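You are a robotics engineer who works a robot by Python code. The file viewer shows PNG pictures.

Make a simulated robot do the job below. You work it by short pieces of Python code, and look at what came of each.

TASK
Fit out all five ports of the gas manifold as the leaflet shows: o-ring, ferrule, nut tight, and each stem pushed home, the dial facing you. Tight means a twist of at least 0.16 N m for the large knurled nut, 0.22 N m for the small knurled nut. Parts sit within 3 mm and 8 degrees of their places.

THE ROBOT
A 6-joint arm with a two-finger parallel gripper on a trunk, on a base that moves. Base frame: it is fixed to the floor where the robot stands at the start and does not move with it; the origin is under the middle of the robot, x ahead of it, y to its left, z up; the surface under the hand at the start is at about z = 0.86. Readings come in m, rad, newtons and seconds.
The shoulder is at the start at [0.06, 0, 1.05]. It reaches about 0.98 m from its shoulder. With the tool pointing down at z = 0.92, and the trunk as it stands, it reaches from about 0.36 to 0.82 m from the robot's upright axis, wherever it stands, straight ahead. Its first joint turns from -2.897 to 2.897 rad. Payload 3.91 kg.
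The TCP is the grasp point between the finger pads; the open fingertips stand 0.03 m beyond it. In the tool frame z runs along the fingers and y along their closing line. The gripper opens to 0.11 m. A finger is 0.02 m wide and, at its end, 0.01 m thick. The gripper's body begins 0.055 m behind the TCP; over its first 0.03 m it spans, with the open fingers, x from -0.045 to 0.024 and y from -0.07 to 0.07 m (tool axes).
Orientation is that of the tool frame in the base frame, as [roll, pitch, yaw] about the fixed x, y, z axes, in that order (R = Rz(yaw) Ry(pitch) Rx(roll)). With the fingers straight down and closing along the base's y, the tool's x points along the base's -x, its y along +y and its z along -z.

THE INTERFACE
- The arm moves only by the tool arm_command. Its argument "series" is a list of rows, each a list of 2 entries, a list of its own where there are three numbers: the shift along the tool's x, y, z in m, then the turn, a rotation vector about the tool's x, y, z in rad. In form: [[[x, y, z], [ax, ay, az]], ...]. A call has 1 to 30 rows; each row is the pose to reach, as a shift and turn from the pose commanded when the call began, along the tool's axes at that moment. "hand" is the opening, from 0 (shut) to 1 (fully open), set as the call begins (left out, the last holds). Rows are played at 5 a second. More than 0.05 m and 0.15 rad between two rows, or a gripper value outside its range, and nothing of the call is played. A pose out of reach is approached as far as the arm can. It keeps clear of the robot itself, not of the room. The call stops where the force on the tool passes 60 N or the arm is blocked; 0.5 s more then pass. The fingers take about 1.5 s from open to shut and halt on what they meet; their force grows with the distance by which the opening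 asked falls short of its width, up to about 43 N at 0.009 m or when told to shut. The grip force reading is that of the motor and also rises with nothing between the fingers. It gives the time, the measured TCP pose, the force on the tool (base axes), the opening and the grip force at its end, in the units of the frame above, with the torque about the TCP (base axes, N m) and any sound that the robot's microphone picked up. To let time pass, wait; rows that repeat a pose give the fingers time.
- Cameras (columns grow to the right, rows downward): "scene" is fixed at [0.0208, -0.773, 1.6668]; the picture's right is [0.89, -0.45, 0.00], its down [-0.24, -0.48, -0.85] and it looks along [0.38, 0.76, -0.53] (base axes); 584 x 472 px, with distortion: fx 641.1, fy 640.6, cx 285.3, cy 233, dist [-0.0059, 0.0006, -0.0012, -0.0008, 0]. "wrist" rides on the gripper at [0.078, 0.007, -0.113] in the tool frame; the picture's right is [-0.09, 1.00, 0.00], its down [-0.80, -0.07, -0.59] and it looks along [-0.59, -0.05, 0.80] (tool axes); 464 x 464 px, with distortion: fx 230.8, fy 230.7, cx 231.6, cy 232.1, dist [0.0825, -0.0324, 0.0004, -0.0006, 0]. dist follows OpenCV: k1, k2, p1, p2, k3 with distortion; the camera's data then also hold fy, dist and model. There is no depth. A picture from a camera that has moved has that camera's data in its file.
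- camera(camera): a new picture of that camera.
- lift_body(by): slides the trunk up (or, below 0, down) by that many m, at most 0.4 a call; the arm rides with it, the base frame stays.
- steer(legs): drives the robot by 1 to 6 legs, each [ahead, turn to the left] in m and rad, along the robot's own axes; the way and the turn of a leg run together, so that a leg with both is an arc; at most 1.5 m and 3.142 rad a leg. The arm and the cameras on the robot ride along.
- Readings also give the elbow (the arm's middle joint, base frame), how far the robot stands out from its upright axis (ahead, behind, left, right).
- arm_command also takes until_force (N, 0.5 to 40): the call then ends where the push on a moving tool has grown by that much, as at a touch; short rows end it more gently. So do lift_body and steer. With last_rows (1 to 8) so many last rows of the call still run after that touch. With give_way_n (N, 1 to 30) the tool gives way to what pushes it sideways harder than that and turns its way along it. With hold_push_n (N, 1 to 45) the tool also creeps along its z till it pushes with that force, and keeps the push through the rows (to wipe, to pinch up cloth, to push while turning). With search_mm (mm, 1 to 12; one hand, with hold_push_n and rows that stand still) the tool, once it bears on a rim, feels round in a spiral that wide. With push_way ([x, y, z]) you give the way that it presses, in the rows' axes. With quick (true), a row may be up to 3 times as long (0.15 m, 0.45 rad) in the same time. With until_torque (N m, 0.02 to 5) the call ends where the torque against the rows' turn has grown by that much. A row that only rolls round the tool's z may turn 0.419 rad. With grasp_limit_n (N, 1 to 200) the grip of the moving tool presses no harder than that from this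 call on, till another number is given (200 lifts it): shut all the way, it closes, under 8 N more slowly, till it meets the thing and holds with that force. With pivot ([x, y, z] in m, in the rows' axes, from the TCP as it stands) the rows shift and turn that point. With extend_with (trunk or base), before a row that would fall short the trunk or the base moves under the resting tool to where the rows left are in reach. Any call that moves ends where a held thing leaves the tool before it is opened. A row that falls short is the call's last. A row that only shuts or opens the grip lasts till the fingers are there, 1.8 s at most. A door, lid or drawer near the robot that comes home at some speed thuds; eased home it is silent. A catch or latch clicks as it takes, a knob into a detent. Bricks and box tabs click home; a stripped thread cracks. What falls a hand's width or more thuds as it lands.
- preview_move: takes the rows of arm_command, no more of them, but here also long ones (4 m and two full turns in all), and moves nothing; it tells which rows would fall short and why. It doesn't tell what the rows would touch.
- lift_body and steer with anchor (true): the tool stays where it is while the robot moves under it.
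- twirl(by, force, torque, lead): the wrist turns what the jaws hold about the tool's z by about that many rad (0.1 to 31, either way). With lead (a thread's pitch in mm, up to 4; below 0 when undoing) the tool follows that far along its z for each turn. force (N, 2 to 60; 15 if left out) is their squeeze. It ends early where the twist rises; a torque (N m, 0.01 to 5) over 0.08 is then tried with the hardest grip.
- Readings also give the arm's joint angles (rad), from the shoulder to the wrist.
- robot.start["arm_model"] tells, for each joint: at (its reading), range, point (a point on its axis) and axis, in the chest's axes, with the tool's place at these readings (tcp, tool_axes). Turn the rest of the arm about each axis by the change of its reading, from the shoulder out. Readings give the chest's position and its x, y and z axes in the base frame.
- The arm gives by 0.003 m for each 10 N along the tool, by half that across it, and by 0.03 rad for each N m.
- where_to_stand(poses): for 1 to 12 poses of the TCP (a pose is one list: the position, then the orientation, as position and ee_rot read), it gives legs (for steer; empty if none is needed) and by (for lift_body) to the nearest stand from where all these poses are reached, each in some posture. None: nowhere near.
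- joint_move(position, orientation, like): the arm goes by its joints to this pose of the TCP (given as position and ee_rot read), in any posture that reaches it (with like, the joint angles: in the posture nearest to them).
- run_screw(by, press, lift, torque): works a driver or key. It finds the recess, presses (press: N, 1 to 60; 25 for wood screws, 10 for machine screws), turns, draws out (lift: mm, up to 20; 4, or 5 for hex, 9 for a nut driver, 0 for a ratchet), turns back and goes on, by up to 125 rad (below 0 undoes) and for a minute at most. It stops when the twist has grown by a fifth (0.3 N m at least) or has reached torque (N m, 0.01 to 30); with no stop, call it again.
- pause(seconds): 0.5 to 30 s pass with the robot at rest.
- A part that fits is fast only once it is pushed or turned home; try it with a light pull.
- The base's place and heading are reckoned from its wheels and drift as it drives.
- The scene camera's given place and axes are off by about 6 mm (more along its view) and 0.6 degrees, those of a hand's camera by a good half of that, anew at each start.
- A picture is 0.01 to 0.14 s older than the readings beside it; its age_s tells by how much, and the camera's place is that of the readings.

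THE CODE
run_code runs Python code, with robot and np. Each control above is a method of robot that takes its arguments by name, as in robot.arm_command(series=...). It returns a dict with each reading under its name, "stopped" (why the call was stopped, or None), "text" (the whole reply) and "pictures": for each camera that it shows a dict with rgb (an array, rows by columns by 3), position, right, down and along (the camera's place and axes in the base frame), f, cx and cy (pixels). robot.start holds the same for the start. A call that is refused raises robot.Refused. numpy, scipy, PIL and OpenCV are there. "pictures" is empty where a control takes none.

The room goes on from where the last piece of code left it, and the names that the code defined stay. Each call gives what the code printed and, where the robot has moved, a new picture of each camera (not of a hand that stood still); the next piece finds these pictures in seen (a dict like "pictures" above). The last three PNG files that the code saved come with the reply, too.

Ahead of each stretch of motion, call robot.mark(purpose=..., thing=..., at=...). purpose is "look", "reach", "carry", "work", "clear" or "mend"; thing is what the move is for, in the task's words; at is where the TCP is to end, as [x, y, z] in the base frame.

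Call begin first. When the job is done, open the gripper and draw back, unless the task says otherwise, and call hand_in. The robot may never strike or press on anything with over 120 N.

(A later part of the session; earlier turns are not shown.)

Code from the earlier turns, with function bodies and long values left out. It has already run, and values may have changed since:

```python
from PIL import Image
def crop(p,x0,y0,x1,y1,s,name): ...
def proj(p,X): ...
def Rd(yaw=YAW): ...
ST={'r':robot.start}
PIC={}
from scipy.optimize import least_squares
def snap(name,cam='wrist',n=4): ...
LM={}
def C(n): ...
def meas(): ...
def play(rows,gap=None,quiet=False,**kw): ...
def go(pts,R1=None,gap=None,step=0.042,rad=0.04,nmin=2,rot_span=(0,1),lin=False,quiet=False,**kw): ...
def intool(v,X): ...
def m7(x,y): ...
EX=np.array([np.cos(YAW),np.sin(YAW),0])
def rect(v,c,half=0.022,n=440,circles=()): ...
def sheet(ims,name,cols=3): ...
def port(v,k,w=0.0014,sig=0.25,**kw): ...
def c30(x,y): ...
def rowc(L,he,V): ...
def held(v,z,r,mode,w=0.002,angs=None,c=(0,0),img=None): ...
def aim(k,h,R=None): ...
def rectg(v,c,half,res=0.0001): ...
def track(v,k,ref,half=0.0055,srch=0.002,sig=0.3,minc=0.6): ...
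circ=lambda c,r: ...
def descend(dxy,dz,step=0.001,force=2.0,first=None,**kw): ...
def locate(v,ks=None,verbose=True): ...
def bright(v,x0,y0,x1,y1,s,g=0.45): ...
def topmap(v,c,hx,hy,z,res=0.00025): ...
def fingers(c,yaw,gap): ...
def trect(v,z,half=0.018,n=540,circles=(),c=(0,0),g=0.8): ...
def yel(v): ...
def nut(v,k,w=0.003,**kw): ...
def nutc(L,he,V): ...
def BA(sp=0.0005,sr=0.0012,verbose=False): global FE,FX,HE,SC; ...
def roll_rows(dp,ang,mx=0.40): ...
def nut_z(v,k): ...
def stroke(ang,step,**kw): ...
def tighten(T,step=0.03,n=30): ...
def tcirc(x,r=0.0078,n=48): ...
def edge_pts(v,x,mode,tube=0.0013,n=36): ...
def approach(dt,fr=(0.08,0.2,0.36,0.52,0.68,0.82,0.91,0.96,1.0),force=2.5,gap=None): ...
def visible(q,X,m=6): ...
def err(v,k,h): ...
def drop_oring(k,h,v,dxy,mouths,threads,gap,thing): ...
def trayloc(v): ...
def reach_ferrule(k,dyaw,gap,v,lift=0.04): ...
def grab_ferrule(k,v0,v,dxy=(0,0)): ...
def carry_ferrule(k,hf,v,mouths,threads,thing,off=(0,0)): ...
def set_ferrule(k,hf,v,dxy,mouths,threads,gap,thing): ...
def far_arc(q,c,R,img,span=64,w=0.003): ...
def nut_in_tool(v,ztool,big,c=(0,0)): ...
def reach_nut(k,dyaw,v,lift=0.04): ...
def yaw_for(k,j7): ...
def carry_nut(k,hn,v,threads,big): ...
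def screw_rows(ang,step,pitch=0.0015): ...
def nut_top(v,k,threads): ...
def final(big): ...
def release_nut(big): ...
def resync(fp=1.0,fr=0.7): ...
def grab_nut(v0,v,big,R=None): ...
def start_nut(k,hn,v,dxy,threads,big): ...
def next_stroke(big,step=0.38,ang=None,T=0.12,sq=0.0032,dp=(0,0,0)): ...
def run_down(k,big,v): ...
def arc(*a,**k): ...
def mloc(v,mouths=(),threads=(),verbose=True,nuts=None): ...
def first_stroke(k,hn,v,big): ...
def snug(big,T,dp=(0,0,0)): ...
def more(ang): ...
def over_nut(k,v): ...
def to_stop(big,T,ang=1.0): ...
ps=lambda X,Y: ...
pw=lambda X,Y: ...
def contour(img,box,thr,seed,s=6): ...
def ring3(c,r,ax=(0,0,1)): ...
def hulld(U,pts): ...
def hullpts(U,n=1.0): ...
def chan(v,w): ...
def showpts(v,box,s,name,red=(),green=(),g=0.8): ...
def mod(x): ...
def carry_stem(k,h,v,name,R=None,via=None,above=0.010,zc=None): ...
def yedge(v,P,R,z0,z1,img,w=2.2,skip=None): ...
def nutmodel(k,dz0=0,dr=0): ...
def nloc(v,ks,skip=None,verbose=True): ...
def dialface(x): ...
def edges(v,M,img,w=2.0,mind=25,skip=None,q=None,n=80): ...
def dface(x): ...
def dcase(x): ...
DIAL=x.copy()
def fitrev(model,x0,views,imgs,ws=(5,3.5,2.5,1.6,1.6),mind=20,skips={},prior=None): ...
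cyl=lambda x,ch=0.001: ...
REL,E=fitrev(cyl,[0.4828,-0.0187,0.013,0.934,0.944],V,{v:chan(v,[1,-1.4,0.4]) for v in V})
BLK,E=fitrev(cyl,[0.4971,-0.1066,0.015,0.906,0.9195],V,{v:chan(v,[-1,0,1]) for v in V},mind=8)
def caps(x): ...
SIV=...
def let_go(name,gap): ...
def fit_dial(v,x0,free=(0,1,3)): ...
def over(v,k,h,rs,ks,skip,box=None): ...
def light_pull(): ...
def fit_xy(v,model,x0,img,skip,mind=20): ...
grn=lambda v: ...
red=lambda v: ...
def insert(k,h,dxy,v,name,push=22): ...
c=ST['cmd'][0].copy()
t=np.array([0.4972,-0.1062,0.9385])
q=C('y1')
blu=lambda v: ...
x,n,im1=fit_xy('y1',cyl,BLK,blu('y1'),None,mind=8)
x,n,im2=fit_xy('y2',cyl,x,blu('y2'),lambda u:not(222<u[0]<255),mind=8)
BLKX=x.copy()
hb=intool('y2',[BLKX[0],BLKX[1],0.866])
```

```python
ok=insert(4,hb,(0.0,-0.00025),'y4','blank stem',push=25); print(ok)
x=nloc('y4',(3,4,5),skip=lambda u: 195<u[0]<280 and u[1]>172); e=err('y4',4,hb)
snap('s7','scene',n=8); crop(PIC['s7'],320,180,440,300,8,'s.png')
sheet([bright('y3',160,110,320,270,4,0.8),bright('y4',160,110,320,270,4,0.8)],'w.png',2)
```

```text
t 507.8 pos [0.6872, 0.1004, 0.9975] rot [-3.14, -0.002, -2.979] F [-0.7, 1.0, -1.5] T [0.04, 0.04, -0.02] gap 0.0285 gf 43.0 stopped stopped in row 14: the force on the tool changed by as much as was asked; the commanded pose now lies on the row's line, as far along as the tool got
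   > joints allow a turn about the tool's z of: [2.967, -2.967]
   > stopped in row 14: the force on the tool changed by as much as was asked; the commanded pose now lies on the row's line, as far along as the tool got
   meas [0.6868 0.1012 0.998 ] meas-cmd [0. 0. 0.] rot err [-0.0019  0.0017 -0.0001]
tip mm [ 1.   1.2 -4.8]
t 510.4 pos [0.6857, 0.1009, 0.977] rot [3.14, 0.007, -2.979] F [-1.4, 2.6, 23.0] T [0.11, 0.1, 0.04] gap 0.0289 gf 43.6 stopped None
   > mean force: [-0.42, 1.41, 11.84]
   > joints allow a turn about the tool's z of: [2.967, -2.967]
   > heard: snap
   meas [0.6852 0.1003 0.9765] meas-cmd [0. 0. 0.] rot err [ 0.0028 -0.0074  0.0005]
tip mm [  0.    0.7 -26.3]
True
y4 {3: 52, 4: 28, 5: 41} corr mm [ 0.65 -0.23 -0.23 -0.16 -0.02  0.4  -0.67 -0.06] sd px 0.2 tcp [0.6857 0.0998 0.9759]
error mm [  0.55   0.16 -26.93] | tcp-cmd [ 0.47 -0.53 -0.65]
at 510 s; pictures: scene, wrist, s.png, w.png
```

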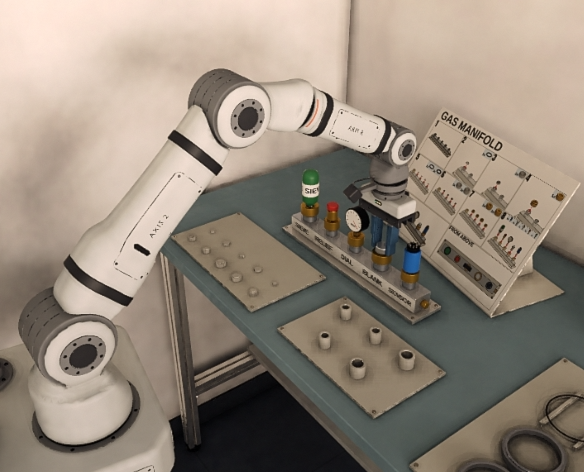

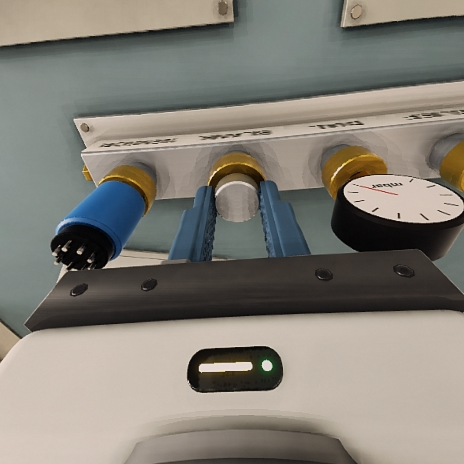

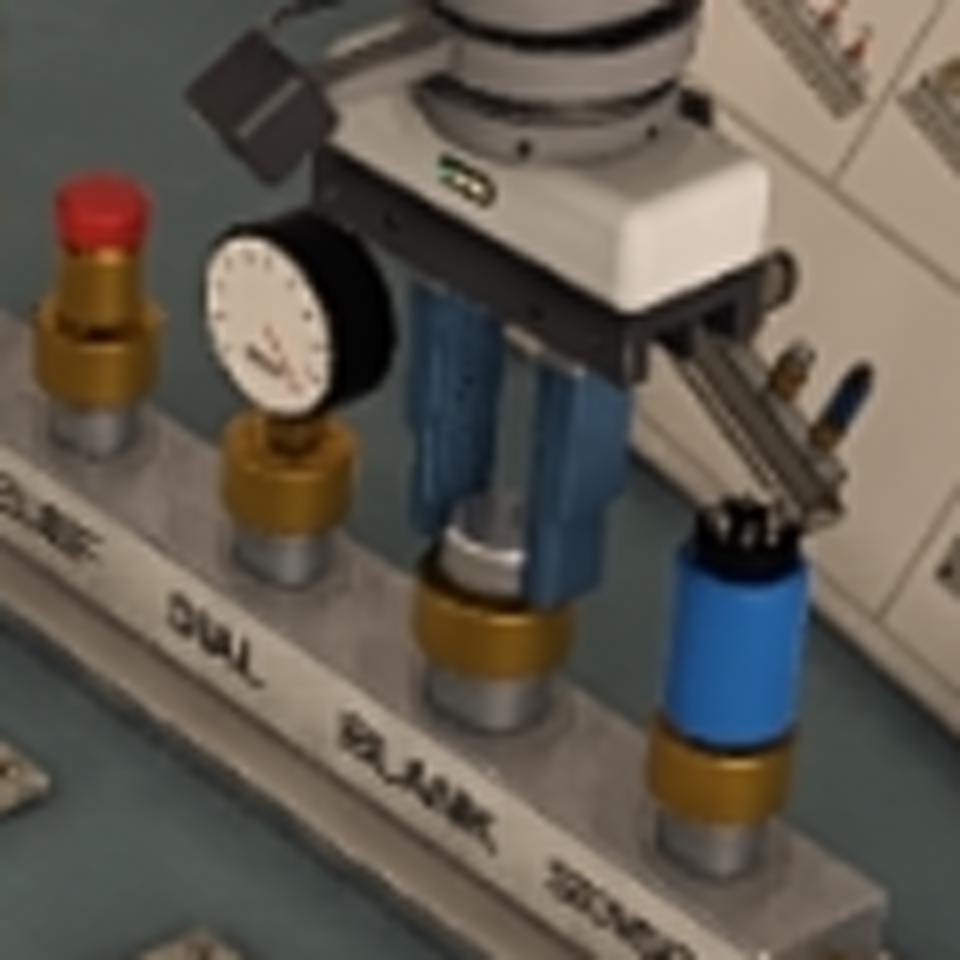

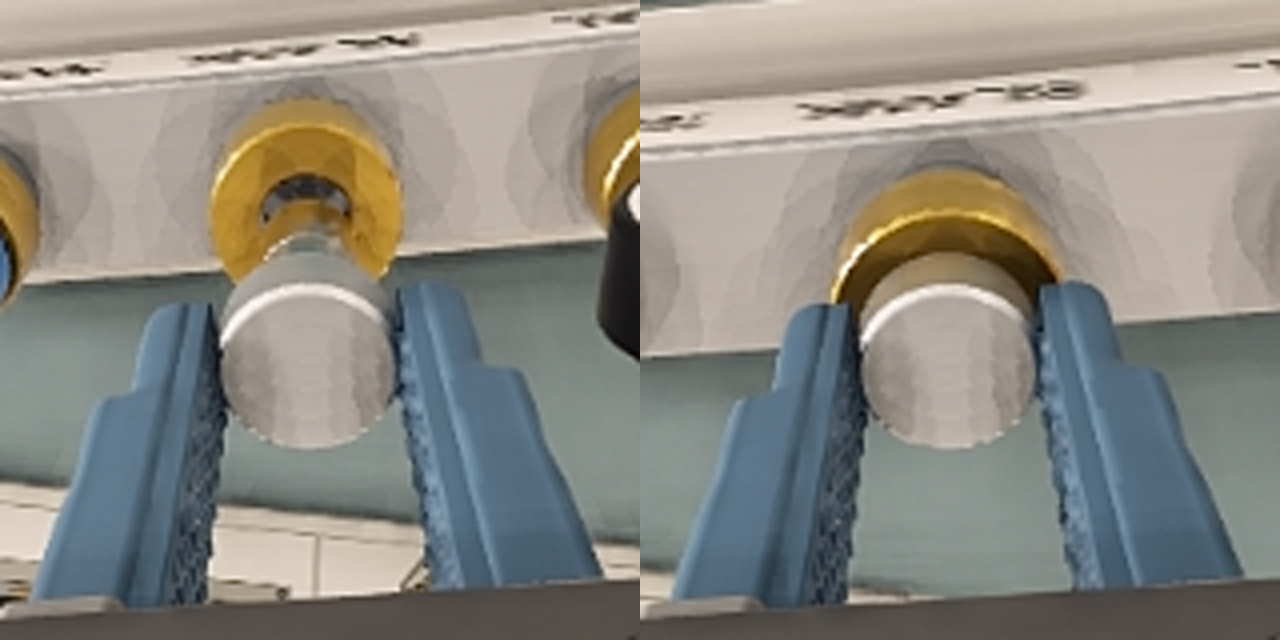

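```python
assert light_pull()
let_go('blank stem',0.044)
c=ST['cmd'][0].copy(); t=np.array([0.620,0.150,1.165])
robot.mark(purpose='clear',thing='gas manifold',at=list(map(float,t)))
go([c+[0,0,0.10],t],Rd(),gap=0.056,rad=0.04,step=0.04)
snap('z1',n=8); snap('s8','scene',n=12)
crop(PIC['z1'],90,100,390,260,4,'w.png'); crop(PIC['s8'],275,155,455,335,6,'s.png')
```

```text
pull [0.36, 2.44, -6.15] rise mm 0.8
t 515.4 pos [0.619, 0.1491, 1.1674] rot [3.14, -0.001, -2.979] F [0.4, 0.4, -0.2] T [-0.02, 0.01, -0.03] gap 0.0557 gf 0.0 stopped None
   > joints allow a turn about the tool's z of: [2.793, -2.967]
   meas [0.619  0.1494 1.1674] meas-cmd [-1.0074 -0.5961  2.3852] rot err [0.0018 0.0006 0.0008]
at 515 s; pictures: scene, wrist, w.png, s.png
```

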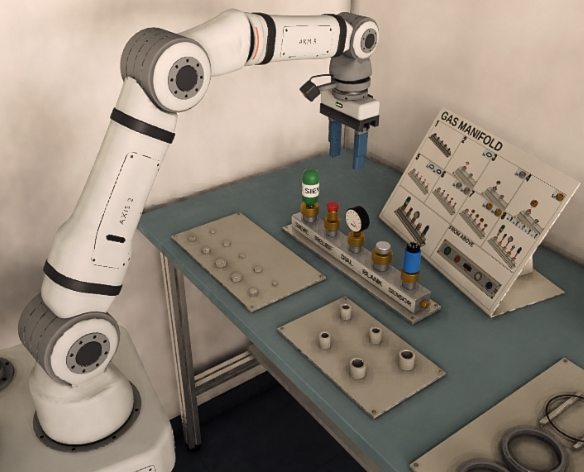

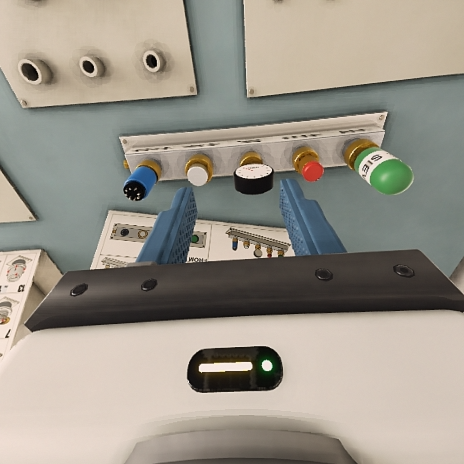

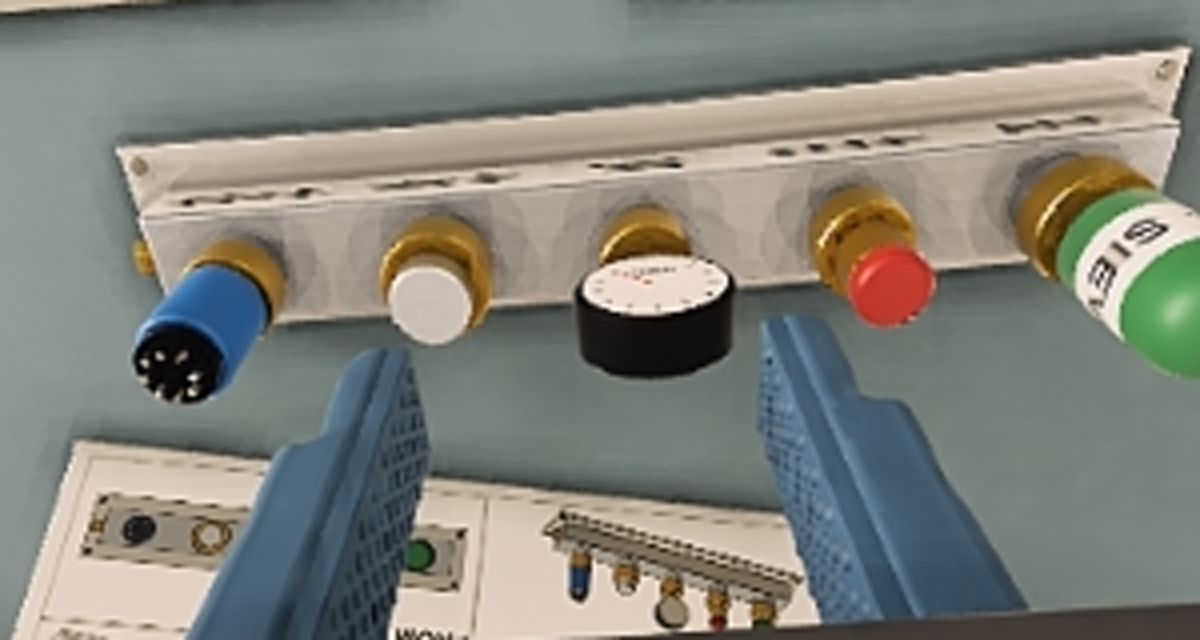

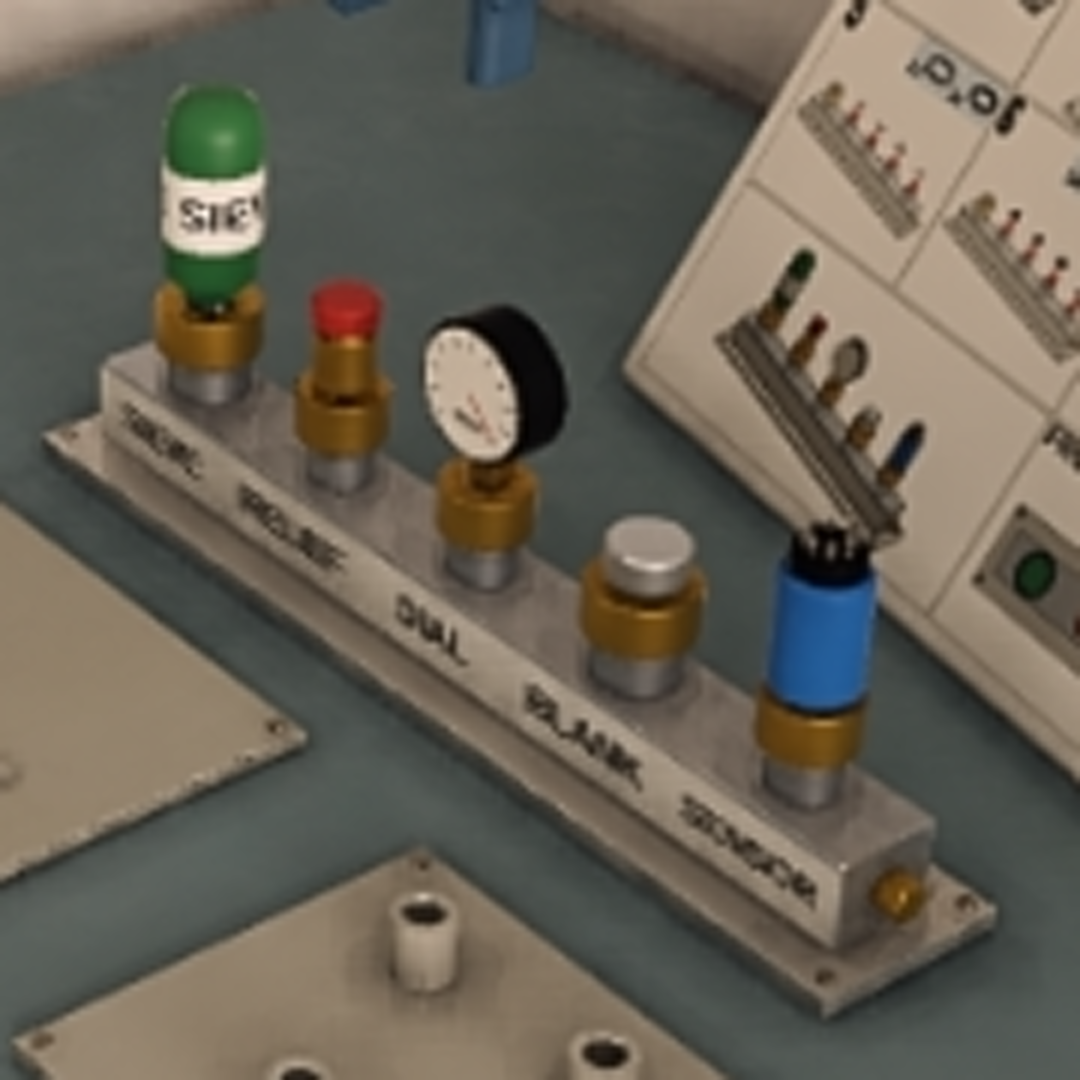

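```python
nloc('z1',(1,2,3,4,5))
V=['z1','s8']; up=0.037
def rep(name,k,x,x0,i): 
    P=LM['p%d'%k]; print('   ',name,'off axis mm',np.round((x[:2]-P[:2])*1000,1),'risen mm',round((x[i]-x0[i])*1000,1))
def fit3(model,x0,k,imgs,mind=20,skips={}):
    P=LM['p%d'%k]; x=np.array(x0,float); x[:2]=P[:2]; x[3:5]+=up
    for w in (3,2,1.6):
        E={v:edges(v,model(x),imgs[v],w,mind,skips.get(v)) for v in V}
        mk=lambda y: np.r_[y[:2],x0[2],x0[3]+y[2],x0[4]+y[2]]
        r=least_squares(lambda y: np.concatenate([hulld(proj(C(v),model(mk(y))),E[v]) for v in V]),np.r_[x[:2],x[3]-x0[3]],loss='soft_l1',f_scale=0.3,x_scale=0.001); x=mk(r.x)
    return x
rep('sieve',1,fit3(caps,SIV,1,{v:grn(v) for v in V}),SIV,4)
rep('relief',2,fit3(cyl,REL,2,{v:red(v) for v in V}),REL,4)
rep('blank',4,fit3(cyl,BLK,4,{v:chan(v,[0,0,1]) for v in V}),BLK,4)
SEN=np.array([0.561,0.0348,0.0157,0.9059,0.946]); rep('sensor',5,fit3(cyl,SEN,5,{v:blu(v) for v in V}),SEN,4)
x=DIAL.copy(); x[:2]=LM['p3'][:2]-EX[:2]*x[6]/2; x[2]+=up; V2=['z1','s8','y3','x3']; G={v:chan(v,[1/3,1/3,1/3]) for v in V2}
for w in (3,2,1.6):
    EF={v:edges(v,dface(x),G[v],w,60) for v in V2}; EC={v:edges(v,dcase(x),-G[v],w,35) for v in V2}
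    EC={v:e[hulld(proj(C(v),dface(x)),e)>2.5] for v,e in EC.items()}
    f=lambda y: np.concatenate([np.r_[hulld(proj(C(v),dface(np.r_[y,x[4:]])),EF[v]),hulld(proj(C(v),dcase(np.r_[y,x[4:]])),EC[v])] for v in V2])
    x[:4]=least_squares(f,x[:4],loss='soft_l1',f_scale=0.3,x_scale=[.001,.001,.001,.02]).x
ax=x[:2]+np.array([np.cos(x[3]),np.sin(x[3])])*x[6]/2
print('    dial off axis mm',np.round((ax-LM['p3'][:2])*1000,1),'risen',round((x[2]-DIAL[2])*1000,1),'heading',np.degrees(x[3]))
a=PIC['s1']['rgb']; b=PIC['s8']['rgb']; d=np.clip(abs(a.astype(int)-b.astype(int))*4,0,255).astype(np.uint8)
Image.fromarray(np.hstack([a,b,d])).save('s.png')
```

```text
z1 {1: 55, 2: 64, 3: 37, 4: 57, 5: 36} corr mm [-0.2   0.18 -1.8   0.24  0.45 -0.18 -0.51  0.03] sd px 0.22 tcp [0.6188 0.1498 1.1656]
    sieve off axis mm [ 0.1 -0.5] risen mm 36.3
    relief off axis mm [-1.2 -1.2] risen mm 38.6
    blank off axis mm [-0.3 -0.1] risen mm 38.6
    sensor off axis mm [-0.4  0. ] risen mm 37.9
    dial off axis mm [-0.2  0.2] risen 38.0 heading 8.782606613226692
at 515 s; pictures: s.png
```

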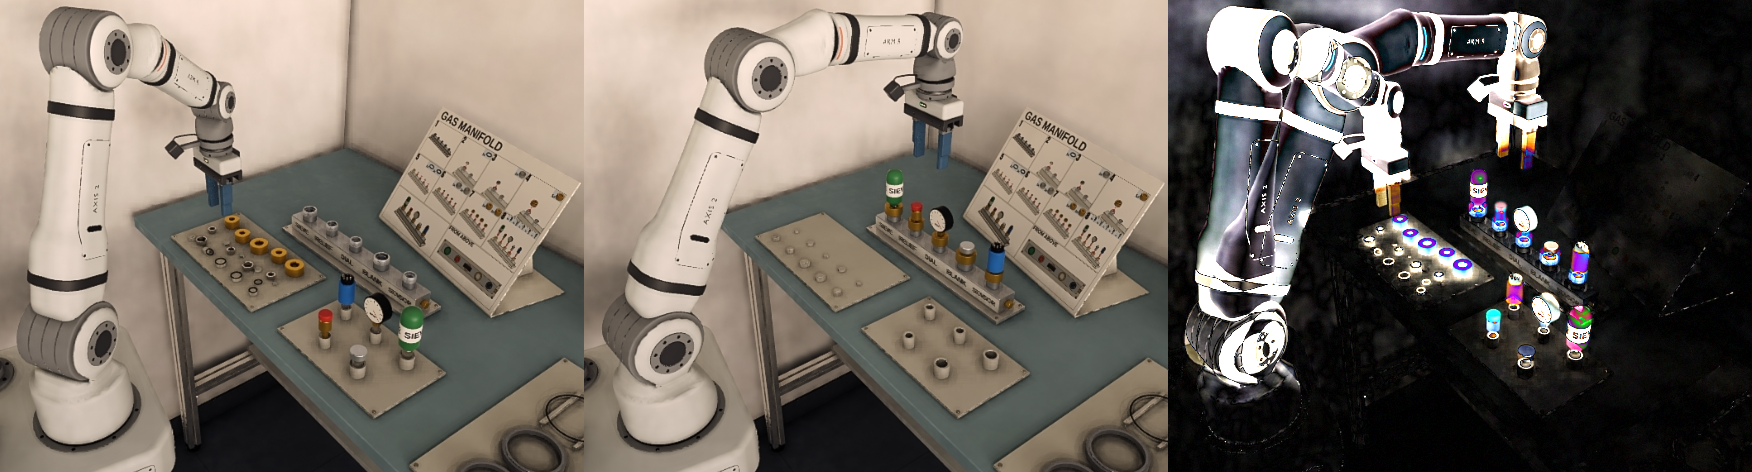

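Request:
hand_in()

```text
Handed in.
```

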